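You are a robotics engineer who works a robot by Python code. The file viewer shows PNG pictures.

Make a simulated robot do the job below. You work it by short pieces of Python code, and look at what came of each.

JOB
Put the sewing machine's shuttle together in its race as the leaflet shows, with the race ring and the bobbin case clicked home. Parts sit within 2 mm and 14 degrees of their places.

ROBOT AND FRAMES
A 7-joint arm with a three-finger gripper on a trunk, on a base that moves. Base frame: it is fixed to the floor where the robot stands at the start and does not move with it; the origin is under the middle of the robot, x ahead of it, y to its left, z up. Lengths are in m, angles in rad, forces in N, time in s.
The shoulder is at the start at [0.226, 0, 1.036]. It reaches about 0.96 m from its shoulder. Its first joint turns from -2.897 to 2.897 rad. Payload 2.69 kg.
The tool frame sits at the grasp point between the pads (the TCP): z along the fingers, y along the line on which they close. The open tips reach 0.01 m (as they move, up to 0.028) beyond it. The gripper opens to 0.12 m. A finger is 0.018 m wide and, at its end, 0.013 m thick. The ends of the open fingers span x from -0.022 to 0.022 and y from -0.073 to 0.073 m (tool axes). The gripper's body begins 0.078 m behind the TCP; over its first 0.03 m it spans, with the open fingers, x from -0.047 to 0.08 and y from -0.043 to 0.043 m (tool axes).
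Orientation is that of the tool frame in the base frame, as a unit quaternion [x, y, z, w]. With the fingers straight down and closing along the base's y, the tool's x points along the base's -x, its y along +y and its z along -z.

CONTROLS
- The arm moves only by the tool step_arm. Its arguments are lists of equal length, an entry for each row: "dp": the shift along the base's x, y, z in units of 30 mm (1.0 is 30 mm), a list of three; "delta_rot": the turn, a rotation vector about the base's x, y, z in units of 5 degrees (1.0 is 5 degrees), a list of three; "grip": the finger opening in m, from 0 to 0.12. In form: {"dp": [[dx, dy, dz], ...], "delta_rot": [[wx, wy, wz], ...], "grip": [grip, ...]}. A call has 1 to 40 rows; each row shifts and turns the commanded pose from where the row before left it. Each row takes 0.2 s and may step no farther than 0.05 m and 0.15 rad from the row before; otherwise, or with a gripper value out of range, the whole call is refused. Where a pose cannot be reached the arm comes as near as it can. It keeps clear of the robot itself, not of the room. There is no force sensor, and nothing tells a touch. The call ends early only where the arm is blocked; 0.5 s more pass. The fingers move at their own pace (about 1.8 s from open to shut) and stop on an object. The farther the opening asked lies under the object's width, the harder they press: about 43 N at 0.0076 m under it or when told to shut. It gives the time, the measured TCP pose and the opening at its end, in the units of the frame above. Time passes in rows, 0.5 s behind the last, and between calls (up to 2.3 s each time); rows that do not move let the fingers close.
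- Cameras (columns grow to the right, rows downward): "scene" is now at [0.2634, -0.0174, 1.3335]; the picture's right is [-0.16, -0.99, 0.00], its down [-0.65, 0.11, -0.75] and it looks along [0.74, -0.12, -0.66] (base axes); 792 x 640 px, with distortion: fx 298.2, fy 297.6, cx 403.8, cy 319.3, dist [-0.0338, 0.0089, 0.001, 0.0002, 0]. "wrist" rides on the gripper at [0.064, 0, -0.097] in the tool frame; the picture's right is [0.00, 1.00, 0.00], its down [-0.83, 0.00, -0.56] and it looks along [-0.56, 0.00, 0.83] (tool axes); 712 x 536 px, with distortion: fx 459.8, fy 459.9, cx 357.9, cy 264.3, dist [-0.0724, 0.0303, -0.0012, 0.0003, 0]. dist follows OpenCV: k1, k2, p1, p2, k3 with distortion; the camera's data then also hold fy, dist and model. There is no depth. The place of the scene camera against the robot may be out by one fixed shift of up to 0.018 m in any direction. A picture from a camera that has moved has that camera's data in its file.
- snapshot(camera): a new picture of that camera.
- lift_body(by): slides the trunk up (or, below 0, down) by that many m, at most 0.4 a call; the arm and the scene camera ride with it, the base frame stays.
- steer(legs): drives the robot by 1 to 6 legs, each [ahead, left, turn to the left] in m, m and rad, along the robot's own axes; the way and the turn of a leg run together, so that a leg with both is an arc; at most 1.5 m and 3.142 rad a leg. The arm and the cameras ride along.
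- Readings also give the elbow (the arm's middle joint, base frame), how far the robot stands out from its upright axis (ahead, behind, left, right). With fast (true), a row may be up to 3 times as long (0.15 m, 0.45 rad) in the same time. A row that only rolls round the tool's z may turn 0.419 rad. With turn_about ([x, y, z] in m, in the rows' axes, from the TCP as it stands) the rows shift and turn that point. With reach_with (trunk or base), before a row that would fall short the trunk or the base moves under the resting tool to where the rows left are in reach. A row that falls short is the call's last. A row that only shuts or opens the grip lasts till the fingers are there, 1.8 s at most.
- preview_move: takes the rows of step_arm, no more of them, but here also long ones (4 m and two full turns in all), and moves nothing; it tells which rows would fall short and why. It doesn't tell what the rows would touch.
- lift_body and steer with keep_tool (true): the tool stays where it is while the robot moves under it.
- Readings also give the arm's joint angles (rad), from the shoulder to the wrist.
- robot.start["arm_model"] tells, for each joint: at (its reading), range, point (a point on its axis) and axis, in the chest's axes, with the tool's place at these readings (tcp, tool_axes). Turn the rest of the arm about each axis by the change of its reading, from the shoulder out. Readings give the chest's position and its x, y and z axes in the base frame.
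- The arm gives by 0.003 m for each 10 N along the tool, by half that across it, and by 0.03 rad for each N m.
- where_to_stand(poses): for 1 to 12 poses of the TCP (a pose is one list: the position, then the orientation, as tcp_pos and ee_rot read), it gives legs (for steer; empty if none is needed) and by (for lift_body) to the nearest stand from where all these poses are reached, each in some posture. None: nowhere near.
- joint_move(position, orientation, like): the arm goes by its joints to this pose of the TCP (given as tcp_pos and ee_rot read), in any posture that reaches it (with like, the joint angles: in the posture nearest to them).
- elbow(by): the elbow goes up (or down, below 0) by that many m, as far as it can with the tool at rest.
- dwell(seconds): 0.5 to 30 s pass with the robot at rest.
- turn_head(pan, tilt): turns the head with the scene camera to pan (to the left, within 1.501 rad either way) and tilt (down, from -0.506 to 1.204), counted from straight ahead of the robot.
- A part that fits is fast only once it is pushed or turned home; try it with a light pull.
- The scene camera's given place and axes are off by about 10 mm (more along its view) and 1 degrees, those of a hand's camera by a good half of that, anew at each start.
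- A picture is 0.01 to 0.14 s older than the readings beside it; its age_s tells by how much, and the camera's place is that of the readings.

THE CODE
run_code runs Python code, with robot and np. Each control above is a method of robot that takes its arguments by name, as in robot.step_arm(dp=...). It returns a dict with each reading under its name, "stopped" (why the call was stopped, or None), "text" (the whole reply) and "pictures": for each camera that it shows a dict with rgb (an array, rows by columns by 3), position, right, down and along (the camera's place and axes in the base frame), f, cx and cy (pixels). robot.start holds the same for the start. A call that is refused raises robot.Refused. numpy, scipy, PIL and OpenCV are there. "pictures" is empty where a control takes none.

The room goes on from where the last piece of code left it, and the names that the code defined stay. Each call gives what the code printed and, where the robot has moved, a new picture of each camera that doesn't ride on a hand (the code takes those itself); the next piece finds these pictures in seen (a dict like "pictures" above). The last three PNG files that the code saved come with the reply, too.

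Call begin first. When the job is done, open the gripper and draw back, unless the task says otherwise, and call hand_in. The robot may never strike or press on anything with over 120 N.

Request:
begin()

```text
The code runs in /workdir/runs/start0.
clock: 0.0
tcp_pos: [0.4157, -0.2516, 1.146]
ee_rot: [0.0, 1.0, 0.0, 0.001]
grip_width: 0.12
joint angles: [-0.202, 1.997, 0.836, 1.932, 0.843, 2.011, 1.077]
elbow: [0.542, 0.037, 1.2082]
trunk travel left (down, up): [-0.613, 0.0]
robot x, y, heading: [-0.0038, -0.0001, 0.0]
stands out: [0.619, 0.306, 0.306, 0.334]
chest position: [0.1257, -0.001, 1.0352]
chest axes: [[1.0, 0.0, 0.0], [0.0, 1.0, 0.0], [0.0, 0.0, 1.0]]
head pan, tilt: [-0.161, 0.723]
at 0 s; pictures: scene
```

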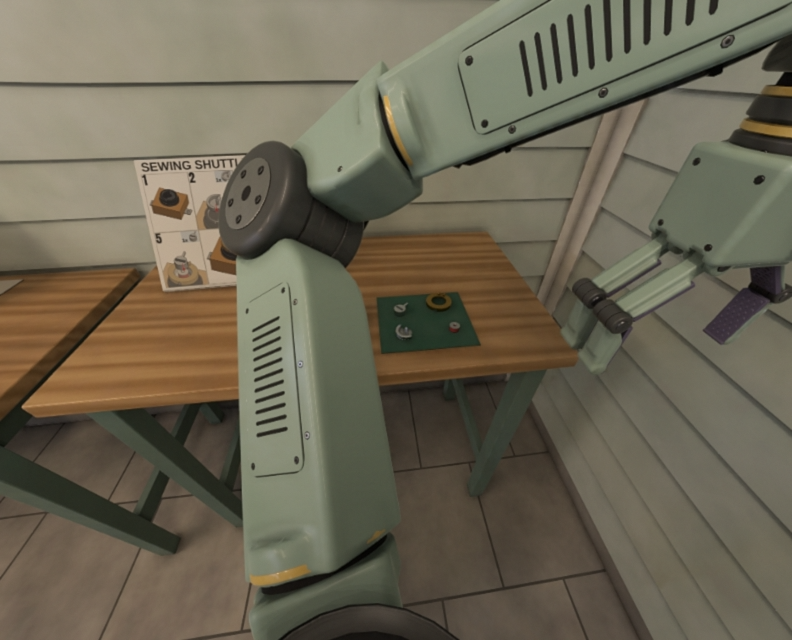

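```python
import json
s=robot.start
for k,v in s.items():
    if k!='pictures': print(k, v)
for c,p in s['pictures'].items():
    print(c,{k:v for k,v in p.items() if k!='rgb'})
r=robot.snapshot(camera='wrist')
from PIL import Image
p=r['pictures']['wrist']
print({k:v for k,v in p.items() if k!='rgb'})
Image.fromarray(p['rgb']).save('w.png')
print([m for m in dir(robot) if not m.startswith('_')])
```

```text
stopped None
text clock: 0.0
tcp_pos: [0.4157, -0.2516, 1.146]
ee_rot: [0.0, 1.0, 0.0, 0.001]
grip_width: 0.12
joint angles: [-0.202, 1.997, 0.836, 1.932, 0.843, 2.011, 1.077]
elbow: [0.542, 0.037, 1.2082]
trunk travel left (down, up): [-0.613, 0.0]
robot x, y, heading: [-0.0038, -0.0001, 0.0]
stands out: [0.619, 0.306, 0.306, 0.334]
chest position: [0.1257, -0.001, 1.0352]
chest axes: [[1.0, 0.0, 0.0], [0.0, 1.0, 0.0], [0.0, 0.0, 1.0]]
head pan, tilt: [-0.161, 0.723]
clock 0.0
tcp_pos [0.4157, -0.2516, 1.146]
ee_rot [0.0, 1.0, 0.0, 0.001]
grip_width 0.12
joint angles [-0.202, 1.997, 0.836, 1.932, 0.843, 2.011, 1.077]
elbow [0.542, 0.037, 1.2082]
trunk travel left (down, up) [-0.613, 0.0]
robot x, y, heading [-0.0038, -0.0001, 0.0]
stands out [0.619, 0.306, 0.306, 0.334]
chest position [0.1257, -0.001, 1.0352]
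chest axes [[1.0, 0.0, 0.0], [0.0, 1.0, 0.0], [0.0, 0.0, 1.0]]
head pan, tilt [-0.161, 0.723]
arm_model {'at': [-0.20228, 1.99718, 0.83566, 1.93138, 0.8423, 2.00992, 1.076], 'range': [[-2.86234, 2.86234], [-1.15192, 2.16421], [-2.56563, 2.56563], [0.03491, 2.56563], [-2.86234, 2.86234], [-2.00713, 2.00713], [-3.00197, 3.00197]], 'point': [[0.1, 0.0, 0.1], [0.1, 0.0, 0.0], [0.1963, 0.0198, 0.0447], [0.4168, 0.0382, 0.1704], [0.3952, -0.0572, 0.2407], [0.2901, -0.2522, 0.3448], [0.29, -0.2522, 0.2748]], 'axis': [[0.0, 0.0, -1.0], [0.2009, -0.9796, 0.0], [0.8919, 0.1829, 0.4136], [0.4353, -0.5953, -0.6754], [-0.4295, -0.7966, 0.4254], [0.8802, -0.4746, -0.0001], [-0.0002, -0.0002, -1.0]], 'slides': [False, False, False, False, False, False, False], 'tcp': [0.29, -0.2523, 0.1094], 'tool_axes': [[-1.0, -0.0002, 0.0002], [-0.0002, 1.0, -0.0002], [-0.0002, -0.0002, -1.0]]}
scene {'position': array([ 0.2634, -0.0174,  1.3335]), 'right': array([-0.1605, -0.987 ,  0.    ]), 'down': array([-0.6532,  0.1062, -0.7497]), 'along': array([ 0.74  , -0.1203, -0.6617]), 'f': 298.2, 'cx': 403.8, 'cy': 319.3, 'fy': 297.6, 'dist': array([-0.0338,  0.0089,  0.001 ,  0.0002,  0.    ]), 'model': 'radial', 'age_s': 0.019}
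wrist {'position': array([ 0.3512, -0.2534,  1.2415]), 'right': array([-4.7e-03,  1.0e+00, -7.0e-04]), 'down': array([0.8317, 0.0043, 0.5551]), 'along': array([ 0.5551,  0.0021, -0.8317]), 'f': 459.8, 'cx': 357.9, 'cy': 264.3, 'fy': 459.9, 'dist': array([-0.0724,  0.0303, -0.0012,  0.0003,  0.    ]), 'model': 'radial', 'age_s': 0.033}
{'position': array([ 0.3512, -0.2534,  1.2415]), 'right': array([-4.7e-03,  1.0e+00, -7.0e-04]), 'down': array([0.8317, 0.0043, 0.5551]), 'along': array([ 0.5551,  0.0021, -0.8317]), 'f': 459.8, 'cx': 357.9, 'cy': 264.3, 'fy': 459.9, 'dist': array([-0.0724,  0.0303, -0.0012,  0.0003,  0.    ]), 'model': 'radial', 'age_s': 0.033}
['Refused', 'start']
at 0 s; pictures: w.png
```

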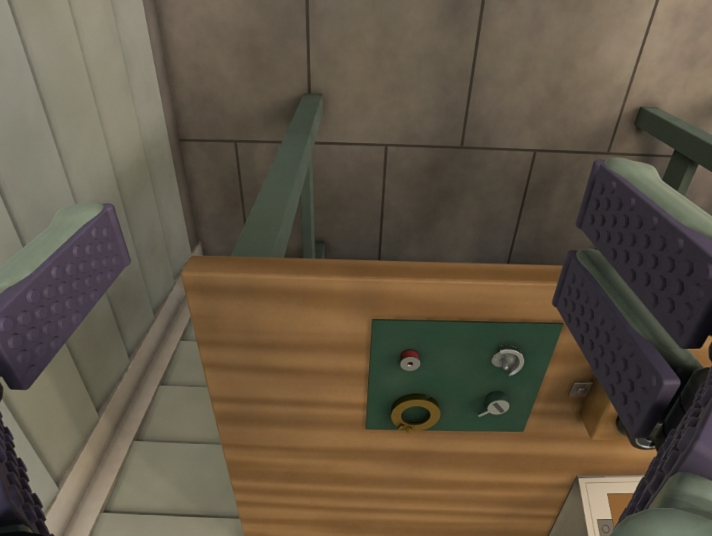

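```python
import cv2, numpy as np
from PIL import Image
from scipy.spatial.transform import Rotation as Rot
np.set_printoptions(precision=4, suppress=True, linewidth=150)
def Kof(p): return np.array([[p['f'],0,p['cx']],[0,p['fy'],p['cy']],[0,0,1.]])
def Rof(p): return np.array([p['right'],p['down'],p['along']]).T
def ray(p,uv):
    u=cv2.undistortPointsIter(np.array(uv,float).reshape(-1,1,2),Kof(p),np.array(p['dist']),None,None,(3,50,1e-9)).reshape(2)
    d=Rof(p)@np.array([u[0],u[1],1]); return d/np.linalg.norm(d)
def onz(p,uv,z):
    d=ray(p,uv); o=np.array(p['position']); return o+d*(z-o[2])/d[2]
def proj(p,X):
    X=np.array(X,float).reshape(-1,3)
    Xc=(X-p['position'])@Rof(p)
    return cv2.projectPoints(Xc,np.zeros(3),np.zeros(3),Kof(p),np.array(p['dist']))[0].reshape(-1,2)
def tri(obs):
    A=np.zeros((3,3));b=np.zeros(3)
    for p,uv in obs:
        d=ray(p,uv);M=np.eye(3)-np.outer(d,d);A+=M;b+=M@p['position']
    X=np.linalg.solve(A,b)
    return X,[np.round(proj(p,X)[0]-uv,1) for p,uv in obs]
S0=robot.start['pictures']['scene'];W0=p
for a,b in [((376,297),(525,431)),((459,292),(365,429)),((479,344),(372,320)),((381,352),(561,323)),((577,357),(187,265))]:
    print(tri([(S0,a),(W0,b)]))
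def crop(p,box,s=4,name='c.png',rot=0):
    im=Image.fromarray(p['rgb'] if isinstance(p,dict) else p).crop(box)
    im=im.resize((int(im.width*s),int(im.height*s)),Image.BICUBIC)
    if rot: im=im.rotate(rot,expand=True)
    im.save(name)
crop(S0,(120,140,280,300),5,'a.png')
crop(W0,(350,300,712,536),3,'b.png')
```

```text
(array([ 0.839 , -0.0432,  0.8931]), [array([0.1, 2.3]), array([0.3, 4.7])])
(array([ 0.8174, -0.2432,  0.9025]), [array([0. , 1.5]), array([-0.2,  3.2])])
(array([ 0.6558, -0.2379,  0.8899]), [array([0.2, 1. ]), array([0.1, 2.2])])
(array([ 0.6707, -0.0376,  0.8813]), [array([0.4, 2.3]), array([0.5, 4.5])])
(array([ 0.5793, -0.4047,  0.9053]), [array([0.4, 0.8]), array([0.3, 1.9])])
at 0 s; pictures: a.png, b.png
```

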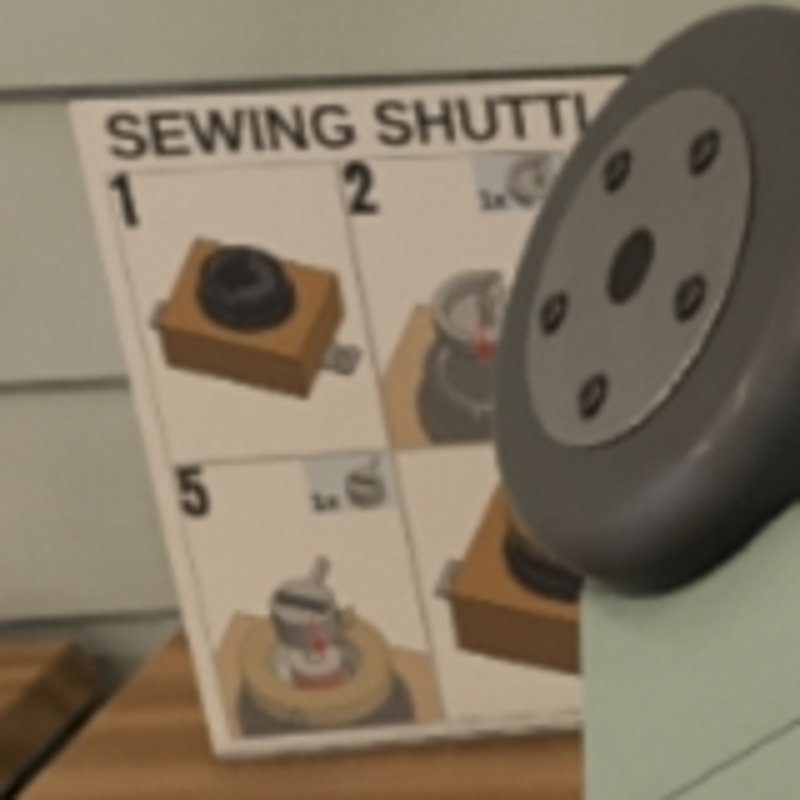

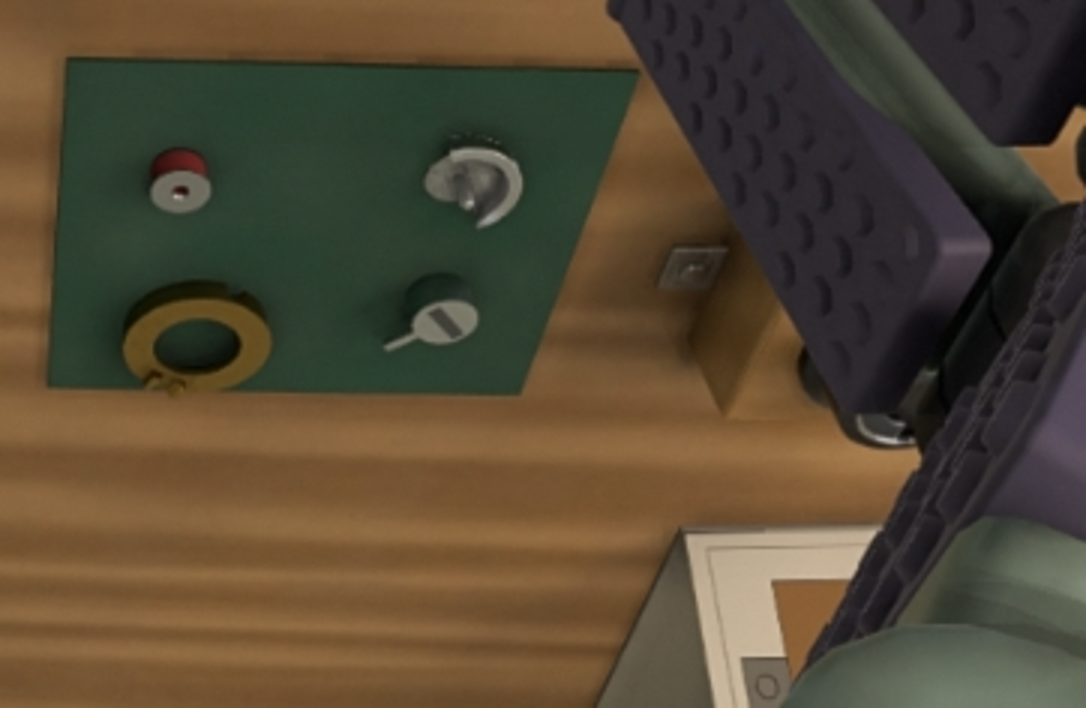

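```python
print(onz(S0,(163,292),0.89), onz(W0,(578,477),0.89), onz(W0,(581,389),0.89), onz(W0,(592,438),0.94))
st={'pos':np.array(robot.start['tcp_pos']),'R':Rot.from_quat(robot.start['ee_rot']),'grip':0.12}
last=robot.start
def rows(pos,R,p0,R0,step=0.03,rstep=0.1,nmin=1):
    dp=np.array(pos)-p0; dr=(R*R0.inv()).as_rotvec()
    n=int(max(nmin,np.ceil(np.linalg.norm(dp)/step),np.ceil(np.linalg.norm(dr)/rstep)))
    return [list(dp/n/0.03)]*n,[list(dr/n/np.radians(5))]*n
def DOWN(yaw=0,tilt=0):
    # tilt>0 : fingers point ahead (before yaw)
    return Rot.from_euler('z',yaw,degrees=True)*Rot.from_euler('y',-tilt,degrees=True)*Rot.from_quat([0,1,0,0])
def prev(pos,R):
    dp,dr=rows(pos,R,st['pos'],st['R'])
    r=robot.preview_move(dp=dp,delta_rot=dr,grip=[st['grip']]*len(dp)); print(r['text'])
prev([0.65,0.1,1.12],DOWN(0,40))
prev([0.6,-0.13,1.1],DOWN(0,0))
```

```text
[0.9641 0.4949 0.89  ] [0.939  0.0541 0.89  ] [0.7572 0.005  0.89  ] [0.7793 0.004  0.94  ]
every row is in reach
every row is in reach
at 0 s; pictures: scene
```

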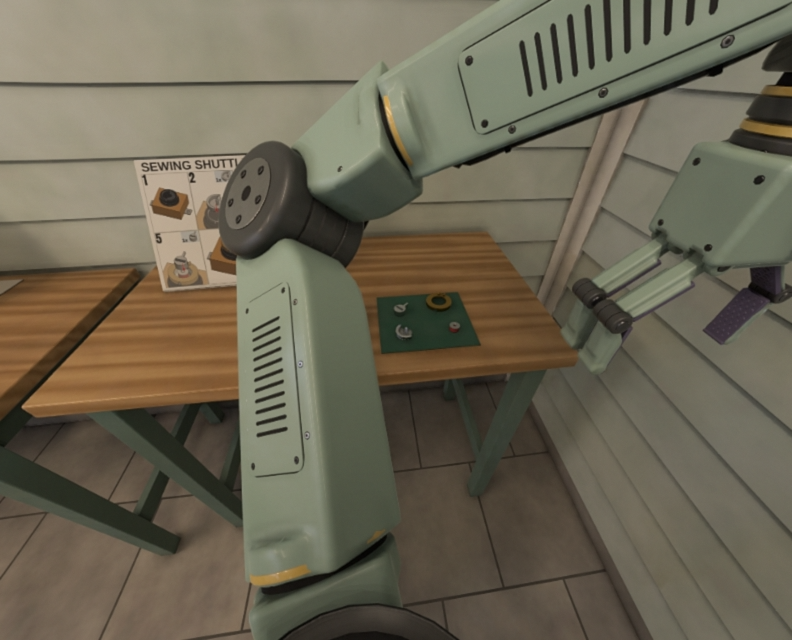

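```python
LOG=[]
def meas(r=None):
    r=r or last
    return np.array(r['tcp_pos']),Rot.from_quat(r['ee_rot'])
def show(r):
    P,R=meas(r)
    print('t',r['clock'],'tcp',P,'err',(P-st['pos'])*1000,'rerr',np.degrees((R*st['R'].inv()).as_rotvec()).round(2),'g',r['grip_width'],'stop',r['stopped'],'q',r['joint angles'])
def move(pos=None,R=None,grip=None,step=0.03,rstep=0.1,hold=0,verbose=True,nmin=1):
    global last
    pos=st['pos'] if pos is None else np.array(pos,float); R=st['R'] if R is None else R
    g=st['grip'] if grip is None else grip
    dp,dr=rows(pos,R,st['pos'],st['R'],step,rstep,nmin)
    dp=dp+[[0,0,0]]*hold; dr=dr+[[0,0,0]]*hold
    for i in range(0,len(dp),40):
        r=robot.step_arm(dp=dp[i:i+40],delta_rot=dr[i:i+40],grip=[g]*len(dp[i:i+40]))
        last=r
        if r['stopped']:
            print('STOPPED',r['text']); break
    st['pos']=pos.copy();st['R']=R;st['grip']=g
    if verbose: show(r)
    if r['stopped']:
        st['pos'],st['R']=meas(r)
        raise RuntimeError('stopped')
    return r
PIC={}
def snap(name,cam='wrist',save=True,rot=True):
    r=robot.snapshot(camera=cam); p=r['pictures'][cam]
    p=dict(p); 
    p['tcp']=np.array(r['tcp_pos']) if 'tcp_pos' in r else meas()[0]
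    p['R']=Rot.from_quat(r['ee_rot']) if 'ee_rot' in r else meas()[1]
    PIC[name]=p
    if save: Image.fromarray(p['rgb']).save(name+'.png')
    return p
r=move([0.72,0.22,1.12],DOWN(0,45))
print(r['text'])
p=snap('L1',save=False)
Image.fromarray(p['rgb']).rotate(180).resize((1424,1072),Image.BICUBIC).save('a.png')
```

```text
t 4.3 tcp [0.7182 0.22   1.1194] err [-1.8  0.  -0.6] rerr [ 0.13  0.23 -0.32] g 0.12 stop None q [-1.464, 1.614, 0.904, 1.934, 1.649, 1.484, 2.67]
clock: 4.3
tcp_pos: [0.7182, 0.22, 1.1194]
ee_rot: [0.003, 0.925, 0.0, 0.381]
grip_width: 0.12
joint angles: [-1.464, 1.614, 0.904, 1.934, 1.649, 1.484, 2.67]
elbow: [0.293, 0.3548, 1.0756]
joints allow a turn about the tool's z of: [0.349, -5.76]
trunk travel left (down, up): [-0.613, 0.0]
robot x, y, heading: [-0.0038, -0.0001, 0.0]
stands out: [0.742, 0.306, 0.418, 0.306]
chest position: [0.1262, -0.0012, 1.0368]
chest axes: [[1.0, 0.0, 0.0], [0.0, 1.0, 0.0001], [0.0, -0.0001, 1.0]]
head pan, tilt: [-0.161, 0.723]
at 4 s; pictures: scene, a.png
```

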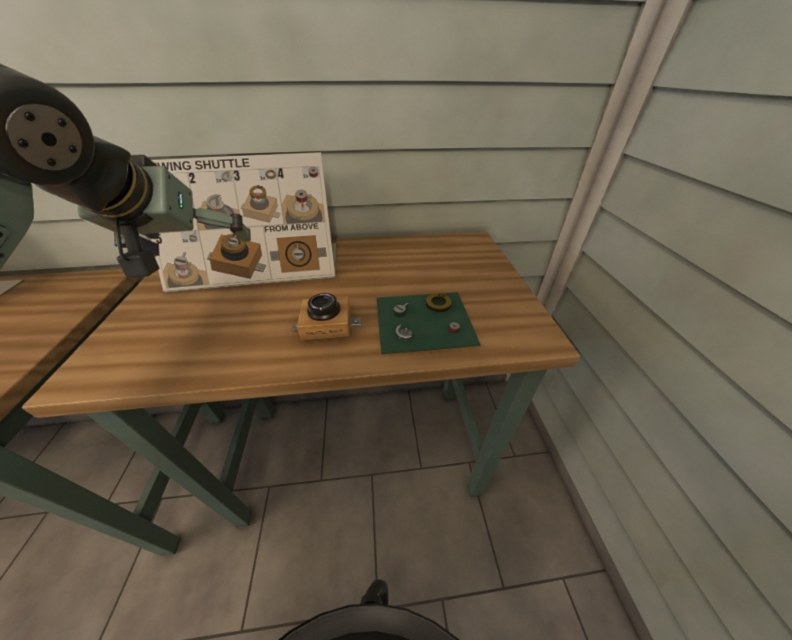

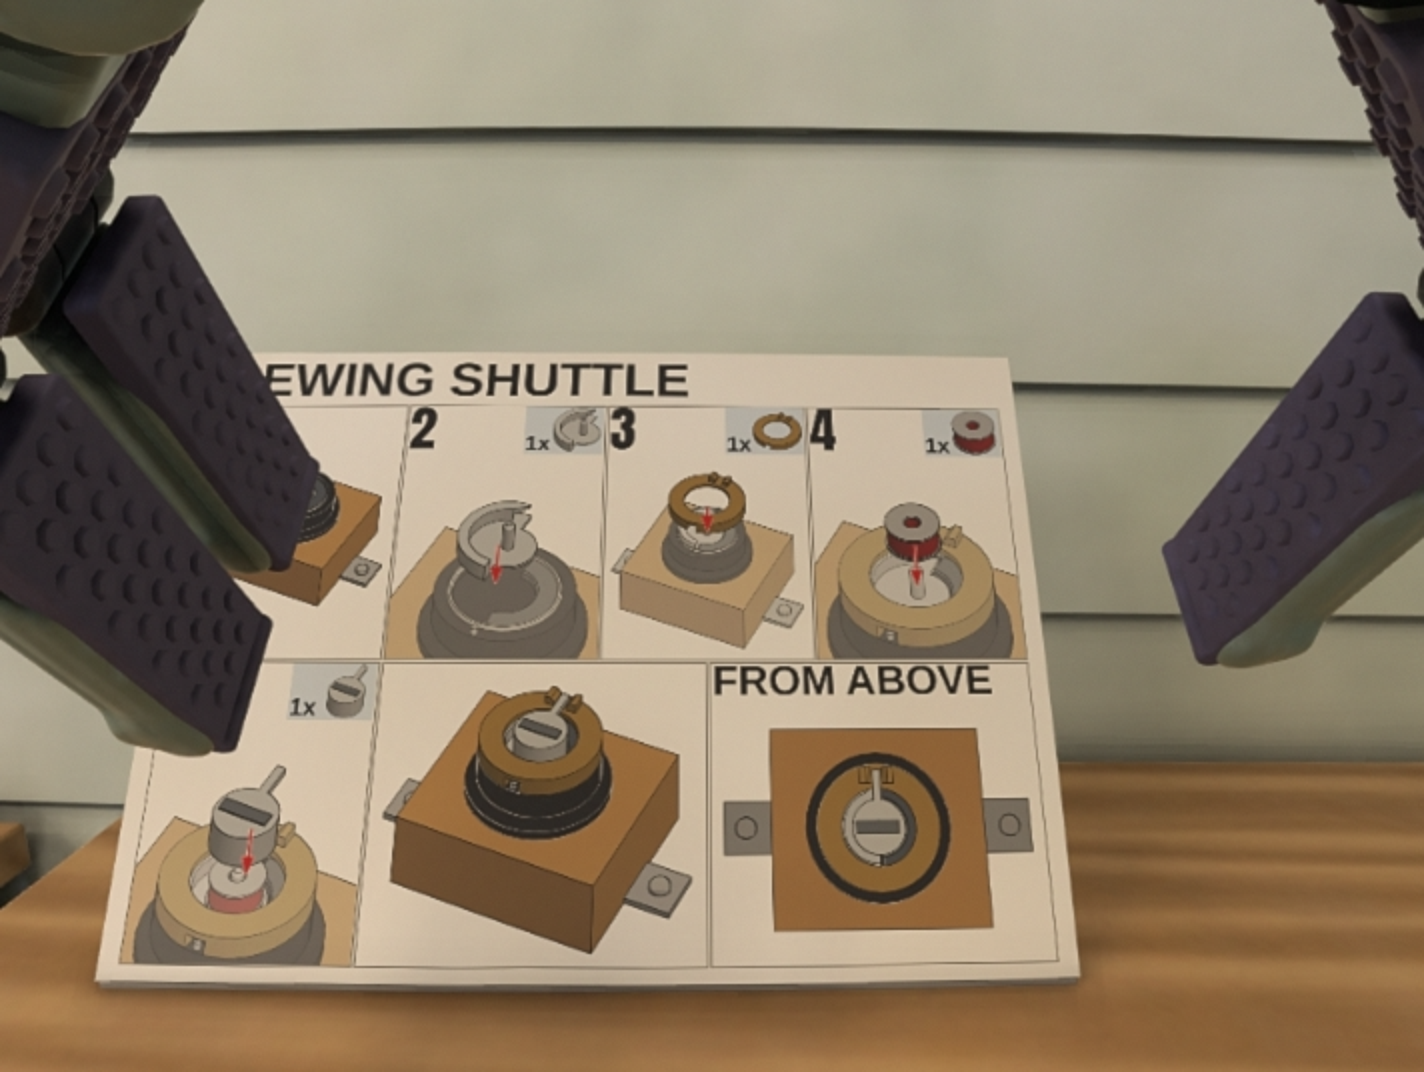

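```python
def rot180(uv,s=1): return (711-(uv[0]+.5)/s+.5,535-(uv[1]+.5)/s+.5)
def save180(p,name,s=2): Image.fromarray(p['rgb']).rotate(180).resize((712*s,536*s),Image.BICUBIC).save(name)
S1=seen['scene']
for a,b in [((321,152),(1007,358)),((335,275),(1080,976)),((164,291),(96,982))]:
    print(tri([(S1,a),(PIC['L1'],rot180(b,2))]))
r=move([0.84,0.27,1.07],DOWN(0,40))
p=snap('L2',save=False); save180(p,'a.png')
```

```text
(array([1.1335, 0.0518, 1.1505]), [array([2. , 3.3]), array([3.1, 6.7])])
(array([0.9494, 0.057 , 0.8926]), [array([-0.2,  3.4]), array([-0.7, 11.3])])
(array([0.7664, 0.3463, 1.0179]), [array([ 0.8, -0.1]), array([ 3.1, -0.1])])
t 5.8 tcp [0.8409 0.2694 1.07  ] err [ 0.9 -0.6  0. ] rerr [-0.1   0.23 -0.4 ] g 0.12 stop None q [-1.223, 1.639, 1.079, 1.489, 1.721, 1.395, 2.889]
at 6 s; pictures: scene, a.png
```

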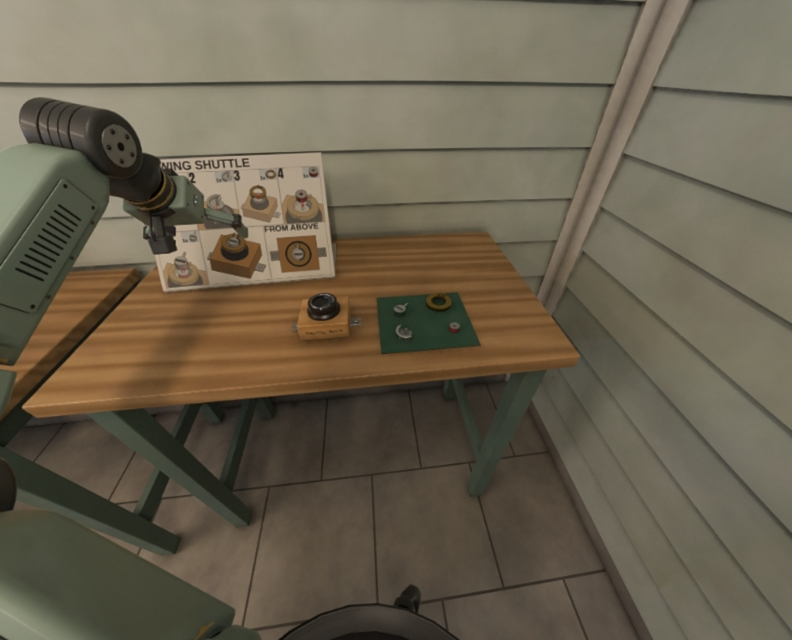

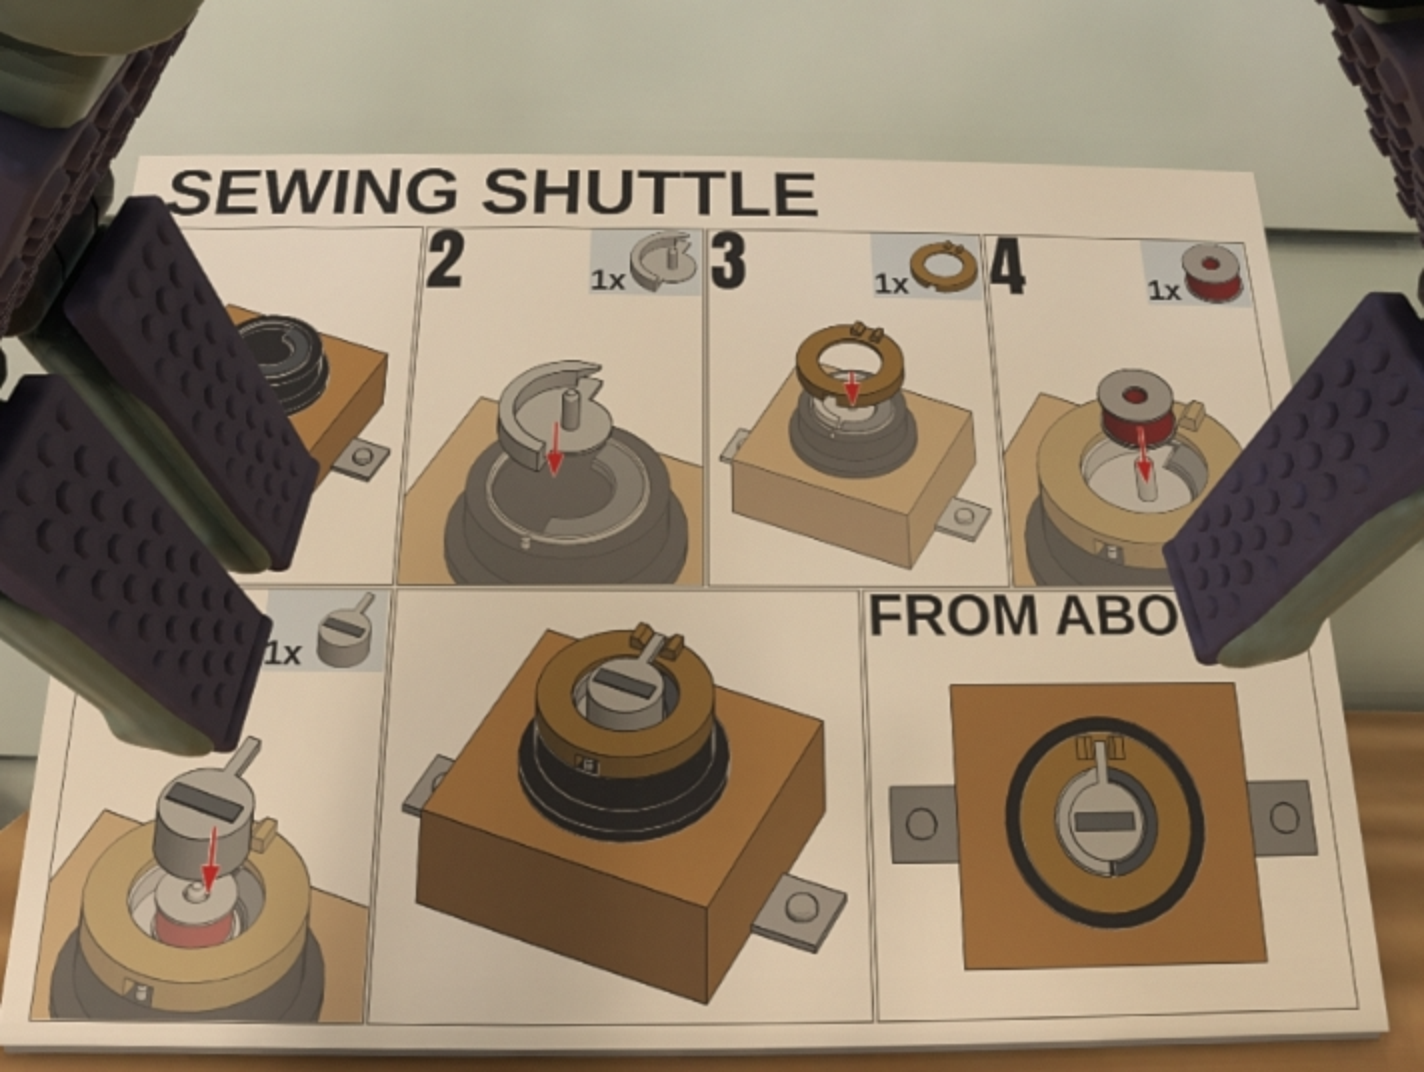

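```python
L1,L2=PIC['L1'],PIC['L2']
for a,b in [((1007,358),(1253,172)),((1080,976),(1388,1030)),((592,952),(707,1003)),((498,585),(555,476))]:
    print(tri([(L1,rot180(a,2)),(L2,rot180(b,2))]))
im=np.array(Image.fromarray(L2['rgb']).rotate(180))
crop(im,(195,110,510,295),4.5,'a.png')
crop(im,(195,295,680,515),3,'b.png')
```

```text
(array([1.095 , 0.06  , 1.1426]), [array([-0.2, -0.5]), array([0.2, 0.7])])
(array([0.9491, 0.0566, 0.8811]), [array([ 0.1, -0.5]), array([-0.2,  0.7])])
(array([0.9494, 0.2676, 0.8948]), [array([ 0.1, -0.1]), array([-0.2,  0.2])])
(array([1.0297, 0.3185, 1.036 ]), [array([0.1, 0.3]), array([-0.2, -0.4])])
at 6 s; pictures: a.png, b.png
```

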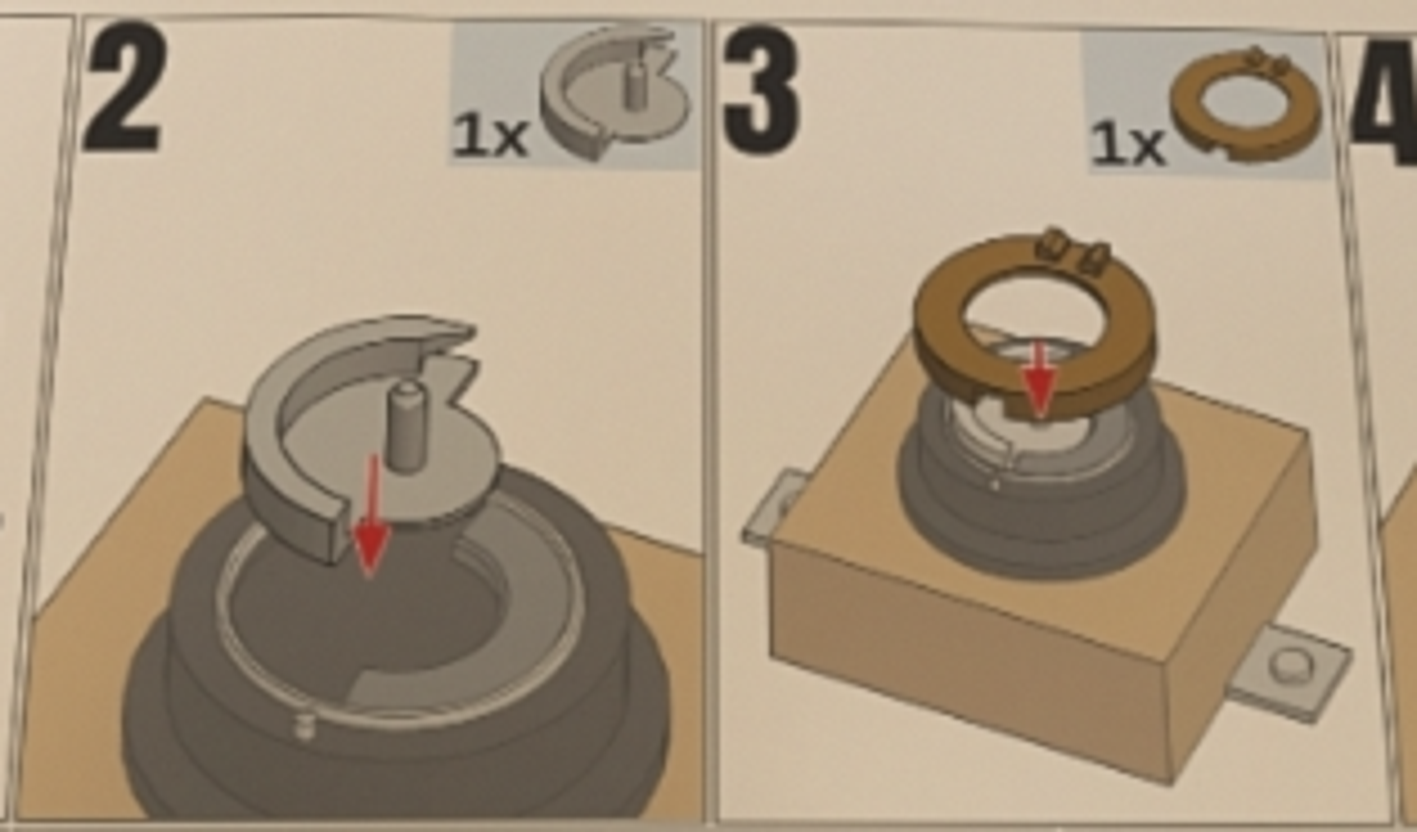

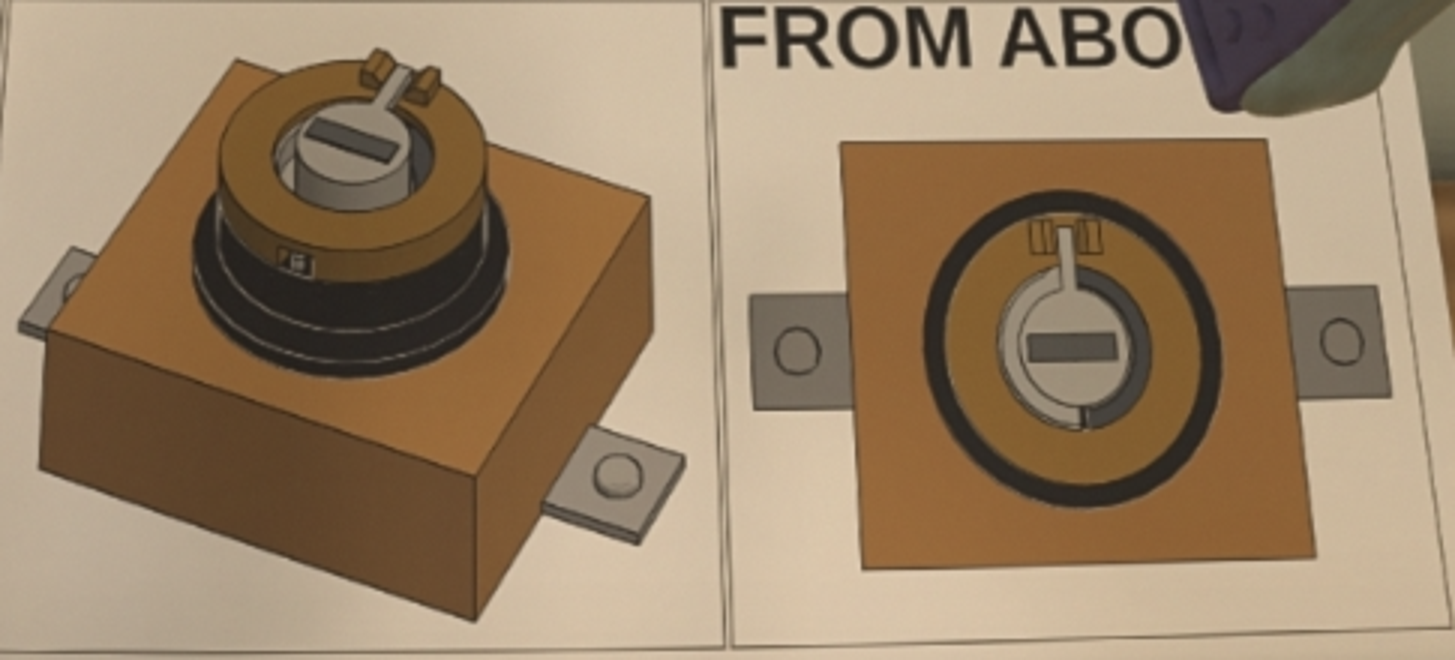

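```python
nL=np.array([-0.87,0,0.49])
def camoff(R): return R.apply([0.064,0,-0.097])
def lookpose(X,R,d):
    al=R.apply([-0.556,0,0.831]); c=np.array(X)-al*d
    return c-camoff(R)
R=DOWN(0,30)
for nm,X in [('L3',(1.04,0.31,1.045)),('L4',(0.985,0.14,0.945))]:
    P=lookpose(X,R,0.19); print(P, (P-np.array([0.949,0,0.885]))@nL)
    prev(P,R)
```

```text
[0.9735 0.31   1.0769] 0.07272749964767088
would fall short: row 2, 3, 4, 5 (row 2: joint 7 at its end (1 is at the shoulder); short by 0.004 m and 0.0 rad; no clear posture reaches the last pose from here; it does with the base 0.1 m ahead and 0.0 to the left; it does with the tool turned by [0.314, -0.367, 0.192] rad about the base axes; with reach_with the robot looks for a place from which the rows are in reach)
[0.9185 0.14   0.9769] 0.07157749964767082
every row is in reach
at 6 s; pictures: scene
```

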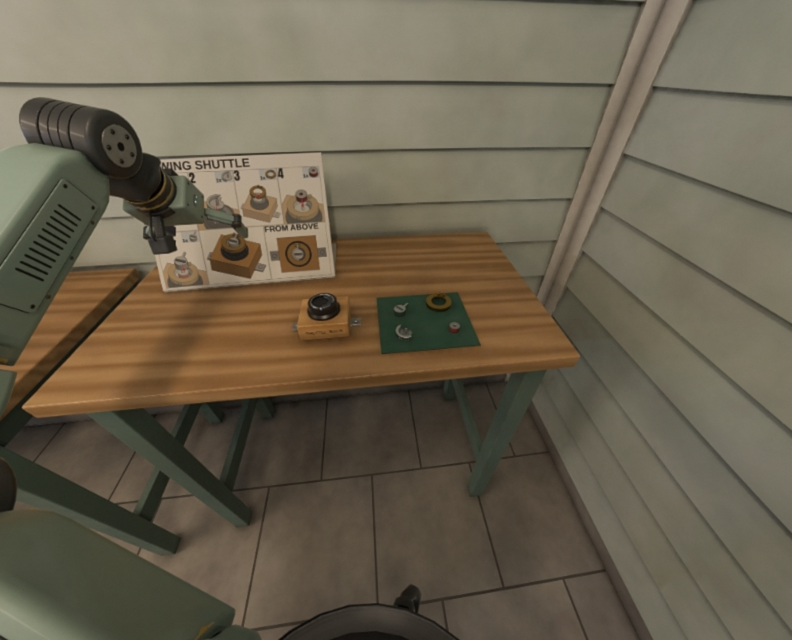

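```python
r=move([0.76,0.07,1.07],DOWN(0,0))
print(r['text'])
p=snap('R1',save=False); save180(p,'a.png')
```

```text
t 7.8 tcp [0.7601 0.0708 1.07  ] err [0.1 0.8 0. ] rerr [0.11 0.23 0.23] g 0.12 stop None q [-0.86, 1.901, 1.243, 1.363, 1.29, 1.948, 2.525]
clock: 7.8
tcp_pos: [0.7601, 0.0708, 1.07]
ee_rot: [-0.002, 1.0, 0.001, -0.002]
grip_width: 0.12
joint angles: [-0.86, 1.901, 1.243, 1.363, 1.29, 1.948, 2.525]
elbow: [0.4724, 0.2348, 1.1664]
joints allow a turn about the tool's z of: [0.349, -5.585]
trunk travel left (down, up): [-0.613, 0.0]
robot x, y, heading: [-0.0038, -0.0001, 0.0]
stands out: [0.813, 0.306, 0.306, 0.306]
chest position: [0.1262, -0.0011, 1.0371]
chest axes: [[1.0, 0.0001, 0.0], [-0.0001, 1.0, 0.0], [0.0, 0.0, 1.0]]
head pan, tilt: [-0.161, 0.723]
at 8 s; pictures: scene, a.png
```

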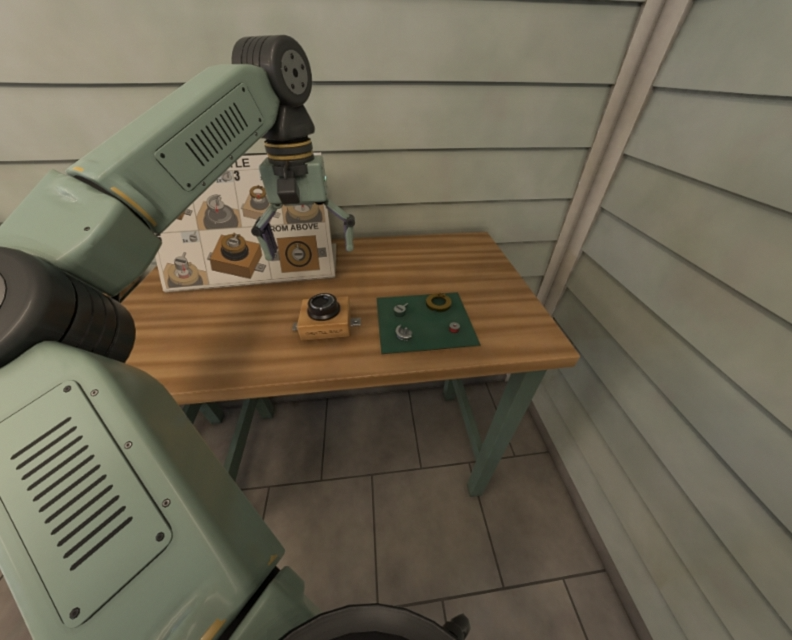

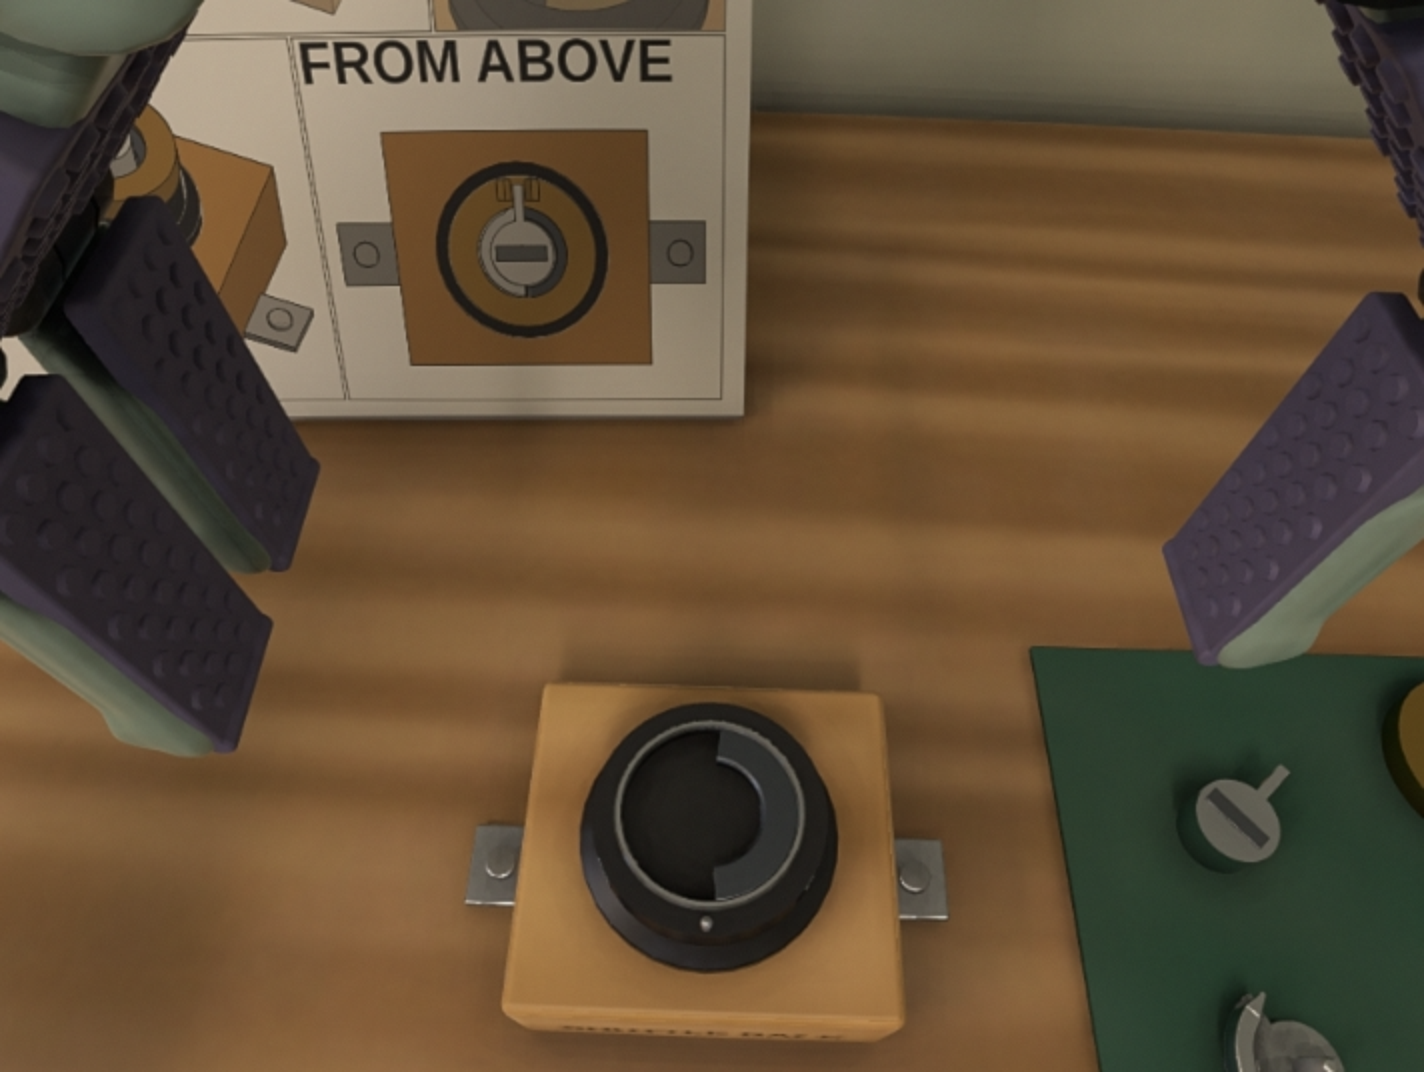

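```python
XR=np.array([0.755,0.07,0.955])
for nm,yaw,tilt in [('R2',0,0),('R3',60,0),('R4',120,0),('R5',180,0)]:
    R=DOWN(yaw,tilt); P=lookpose(XR,R,0.19)
    move(P,R); snap(nm,save=False)
def sheet(names,fn,cols=2,s=1):
    ims=[PIC[n]['rgb'] for n in names]
    while len(ims)%cols: ims.append(np.zeros_like(ims[0]))
    a=np.vstack([np.hstack(ims[i:i+cols]) for i in range(0,len(ims),cols)])
    im=Image.fromarray(a); im.resize((int(im.width*s),int(im.height*s)),Image.BICUBIC).save(fn)
sheet(['R2','R3','R4','R5'],'a.png')
```

```text
t 8.7 tcp [0.7146 0.0706 1.0155] err [ 1.24  0.6  -0.39] rerr [0.   0.   0.23] g 0.12 stop None q [-1.021, 1.866, 1.281, 1.658, 1.241, 1.82, 2.416]
t 11.4 tcp [0.7338 0.0337 1.0143] err [-0.38   -0.2387 -1.59  ] rerr [0. 0. 0.] g 0.12 stop None q [-0.941, 1.993, 1.412, 1.599, 1.14, 1.705, 1.374]
t 14.0 tcp [0.7755 0.0329 1.0151] err [-0.32   -1.0387 -0.79  ] rerr [-0.36  0.07 -0.  ] g 0.12 stop None q [-0.834, 1.988, 1.478, 1.424, 1.162, 1.71, 0.408]
t 16.5 tcp [0.7978 0.0667 1.0135] err [ 1.16 -3.3  -2.39] rerr [-0.23 -0.11  0.11] g 0.12 stop None q [-0.826, 2.011, 1.553, 1.311, 1.147, 1.696, -0.518]
at 17 s; pictures: scene, a.png
```

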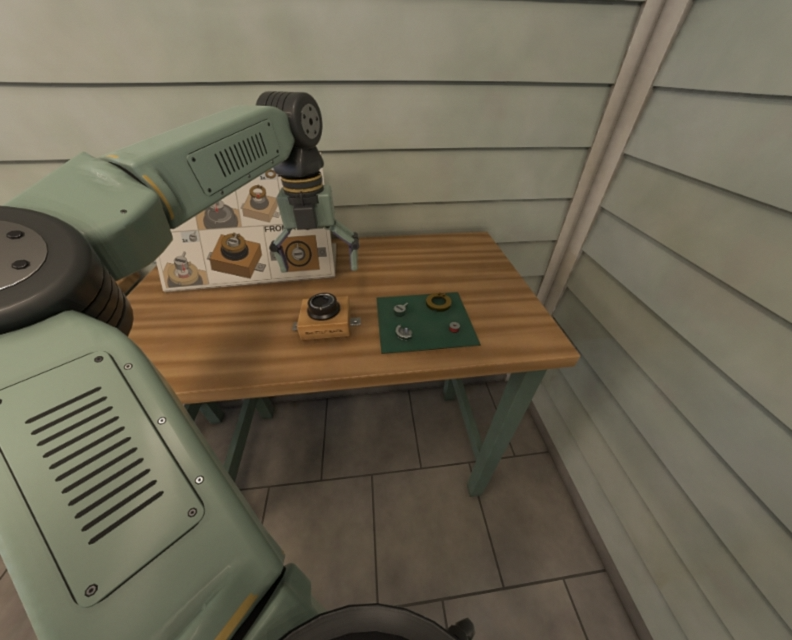

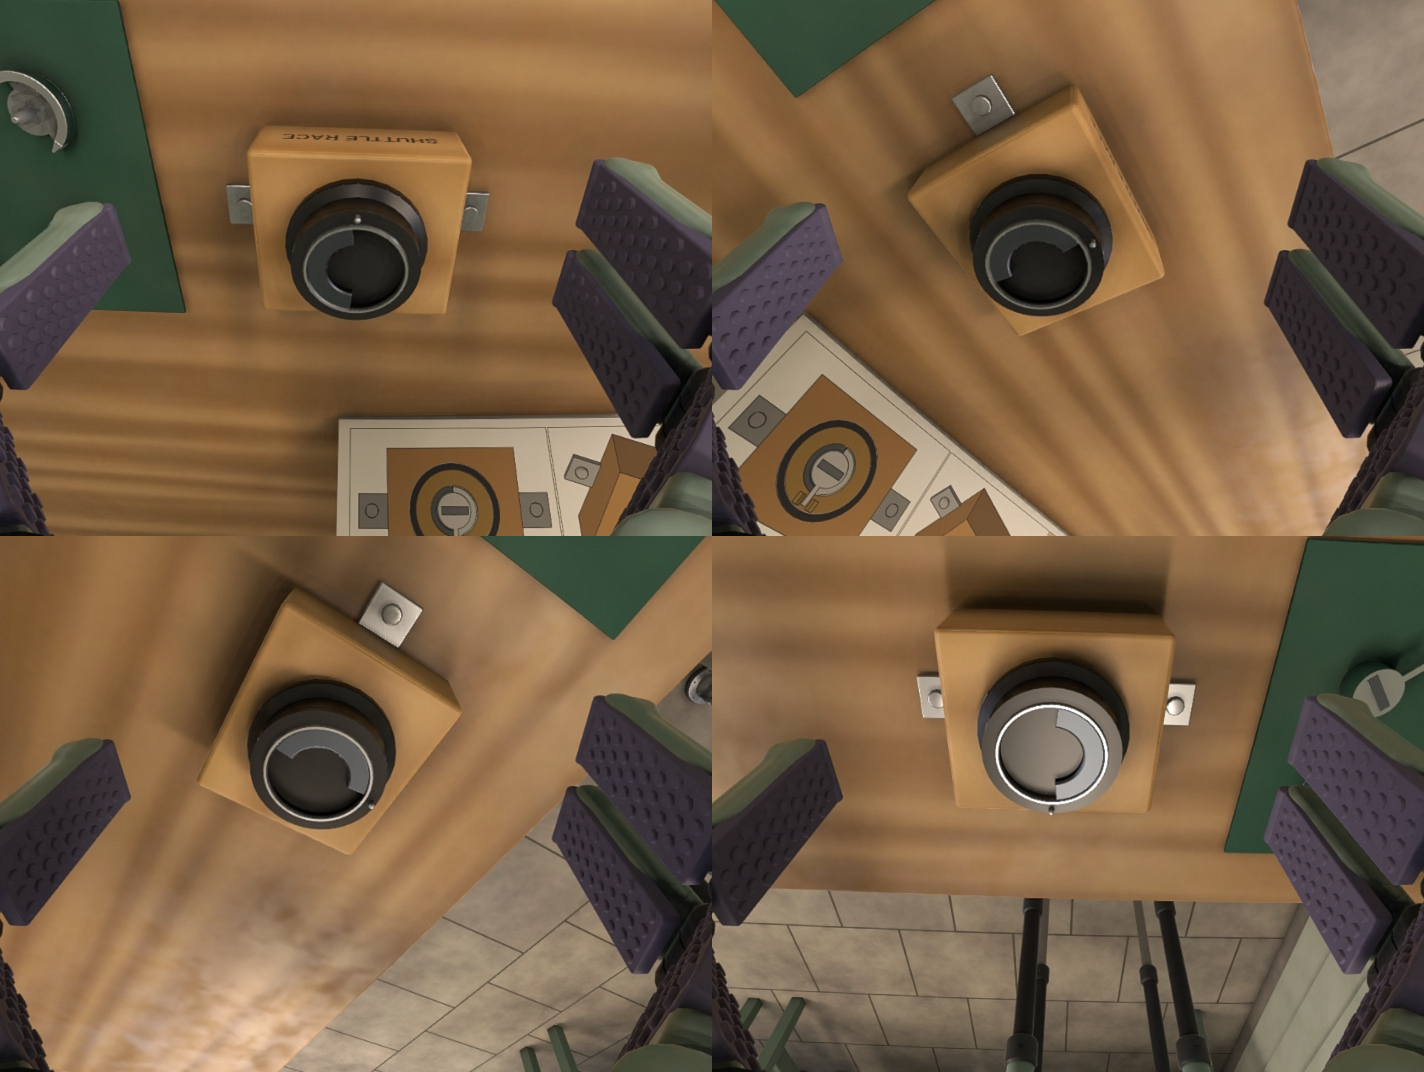

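```python
for n,p in PIC.items():
    Rt=p['R']
    print(n, p['tcp'], Rt.inv().apply(p['position']-p['tcp'])*1000, np.degrees((Rt.inv()*Rot.from_matrix(Rof(p))).as_euler('xyz')))
r=robot.snapshot(camera='wrist'); print(r['text']); print(r.keys())
print(last['text'])
r=robot.dwell(seconds=1.0); print(r['text'])
r=robot.snapshot(camera='wrist'); print({k:v for k,v in r['pictures']['wrist'].items() if k!='rgb'}); print({k:v for k,v in PIC['R5'].items() if k!='rgb'})
```

```text
L1 [0.7182 0.22   1.1194] [ 63.4544  -0.8726 -96.6213] [-33.7256  -0.0192  89.6673]
L2 [0.8409 0.2694 1.07  ] [ 64.7415  -0.7303 -95.2562] [-33.8087   0.0169  89.7898]
R1 [0.7601 0.0708 1.07  ] [ 62.6818   0.1407 -95.2502] [-33.6779  -0.2087  89.6547]
R2 [0.7146 0.0706 1.0155] [ 62.7059  -1.3492 -95.8   ] [-33.6964  -0.0084  89.8103]
R3 [0.7338 0.0337 1.0143] [ 64.4073  -1.0418 -97.5   ] [-33.6299  -0.0353  89.8245]
R4 [0.7755 0.0329 1.0151] [ 63.3802   0.0123 -96.0019] [-33.9029  -0.0809  89.7172]
R5 [0.7978 0.0667 1.0135] [ 63.3984  -1.2828 -97.5796] [-33.9344  -0.1942  89.6748]
taken
dict_keys(['stopped', 'text', 'taken', 'pictures'])
clock: 16.5
tcp_pos: [0.7978, 0.0667, 1.0135]
ee_rot: [1.0, 0.001, 0.001, 0.002]
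grip_width: 0.12
joint angles: [-0.826, 2.011, 1.553, 1.311, 1.147, 1.696, -0.518]
elbow: [0.4732, 0.2156, 1.1898]
joints allow a turn about the tool's z of: [3.491, -2.443]
trunk travel left (down, up): [-0.613, 0.0]
robot x, y, heading: [-0.0038, -0.0001, 0.0]
stands out: [0.885, 0.306, 0.306, 0.306]
chest position: [0.1266, 0.0002, 1.0361]
chest axes: [[1.0, 0.0, 0.0], [0.0, 1.0, 0.0], [0.0, 0.0, 1.0]]
head pan, tilt: [-0.161, 0.723]
clock: 17.5
tcp_pos: [0.7976, 0.0668, 1.0135]
ee_rot: [1.0, 0.0, 0.0, 0.001]
grip_width: 0.12
joint angles: [-0.827, 2.011, 1.553, 1.311, 1.147, 1.696, -0.515]
elbow: [0.4716, 0.2154, 1.1882]
trunk travel left (down, up): [-0.613, 0.0]
robot x, y, heading: [-0.0038, -0.0001, 0.0]
stands out: [0.884, 0.306, 0.306, 0.306]
chest position: [0.1266, 0.0002, 1.0361]
chest axes: [[1.0, 0.0, 0.0], [0.0, 1.0, 0.0], [0.0, 0.0, 1.0]]
head pan, tilt: [-0.161, 0.723]
{'position': array([0.8607, 0.068 , 1.1106]), 'right': array([ 0.0041, -1.    ,  0.0008]), 'down': array([-0.8313, -0.003 ,  0.5558]), 'along': array([-0.5558, -0.003 , -0.8313]), 'f': 459.8, 'cx': 357.9, 'cy': 264.3, 'fy': 459.9, 'dist': array([-0.0724,  0.0303, -0.0012,  0.0003,  0.    ]), 'model': 'radial', 'age_s': 0.02}
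{'position': array([0.861 , 0.0685, 1.1112]), 'right': array([ 0.0077, -1.    ,  0.0006]), 'down': array([-0.8307, -0.006 ,  0.5566]), 'along': array([-0.5565, -0.0048, -0.8307]), 'f': 459.8, 'cx': 357.9, 'cy': 264.3, 'fy': 459.9, 'dist': array([-0.0724,  0.0303, -0.0012,  0.0003,  0.    ]), 'model': 'radial', 'age_s': 0.019, 'tcp': array([0.7978, 0.0667, 1.0135]), 'R': Rotation.from_matrix(array([[ 1.   ,  0.002,  0.002],
                            [ 0.002, -1.   , -0.004],
                            [ 0.002,  0.004, -1.   ]]))}
at 18 s; pictures: scene
```

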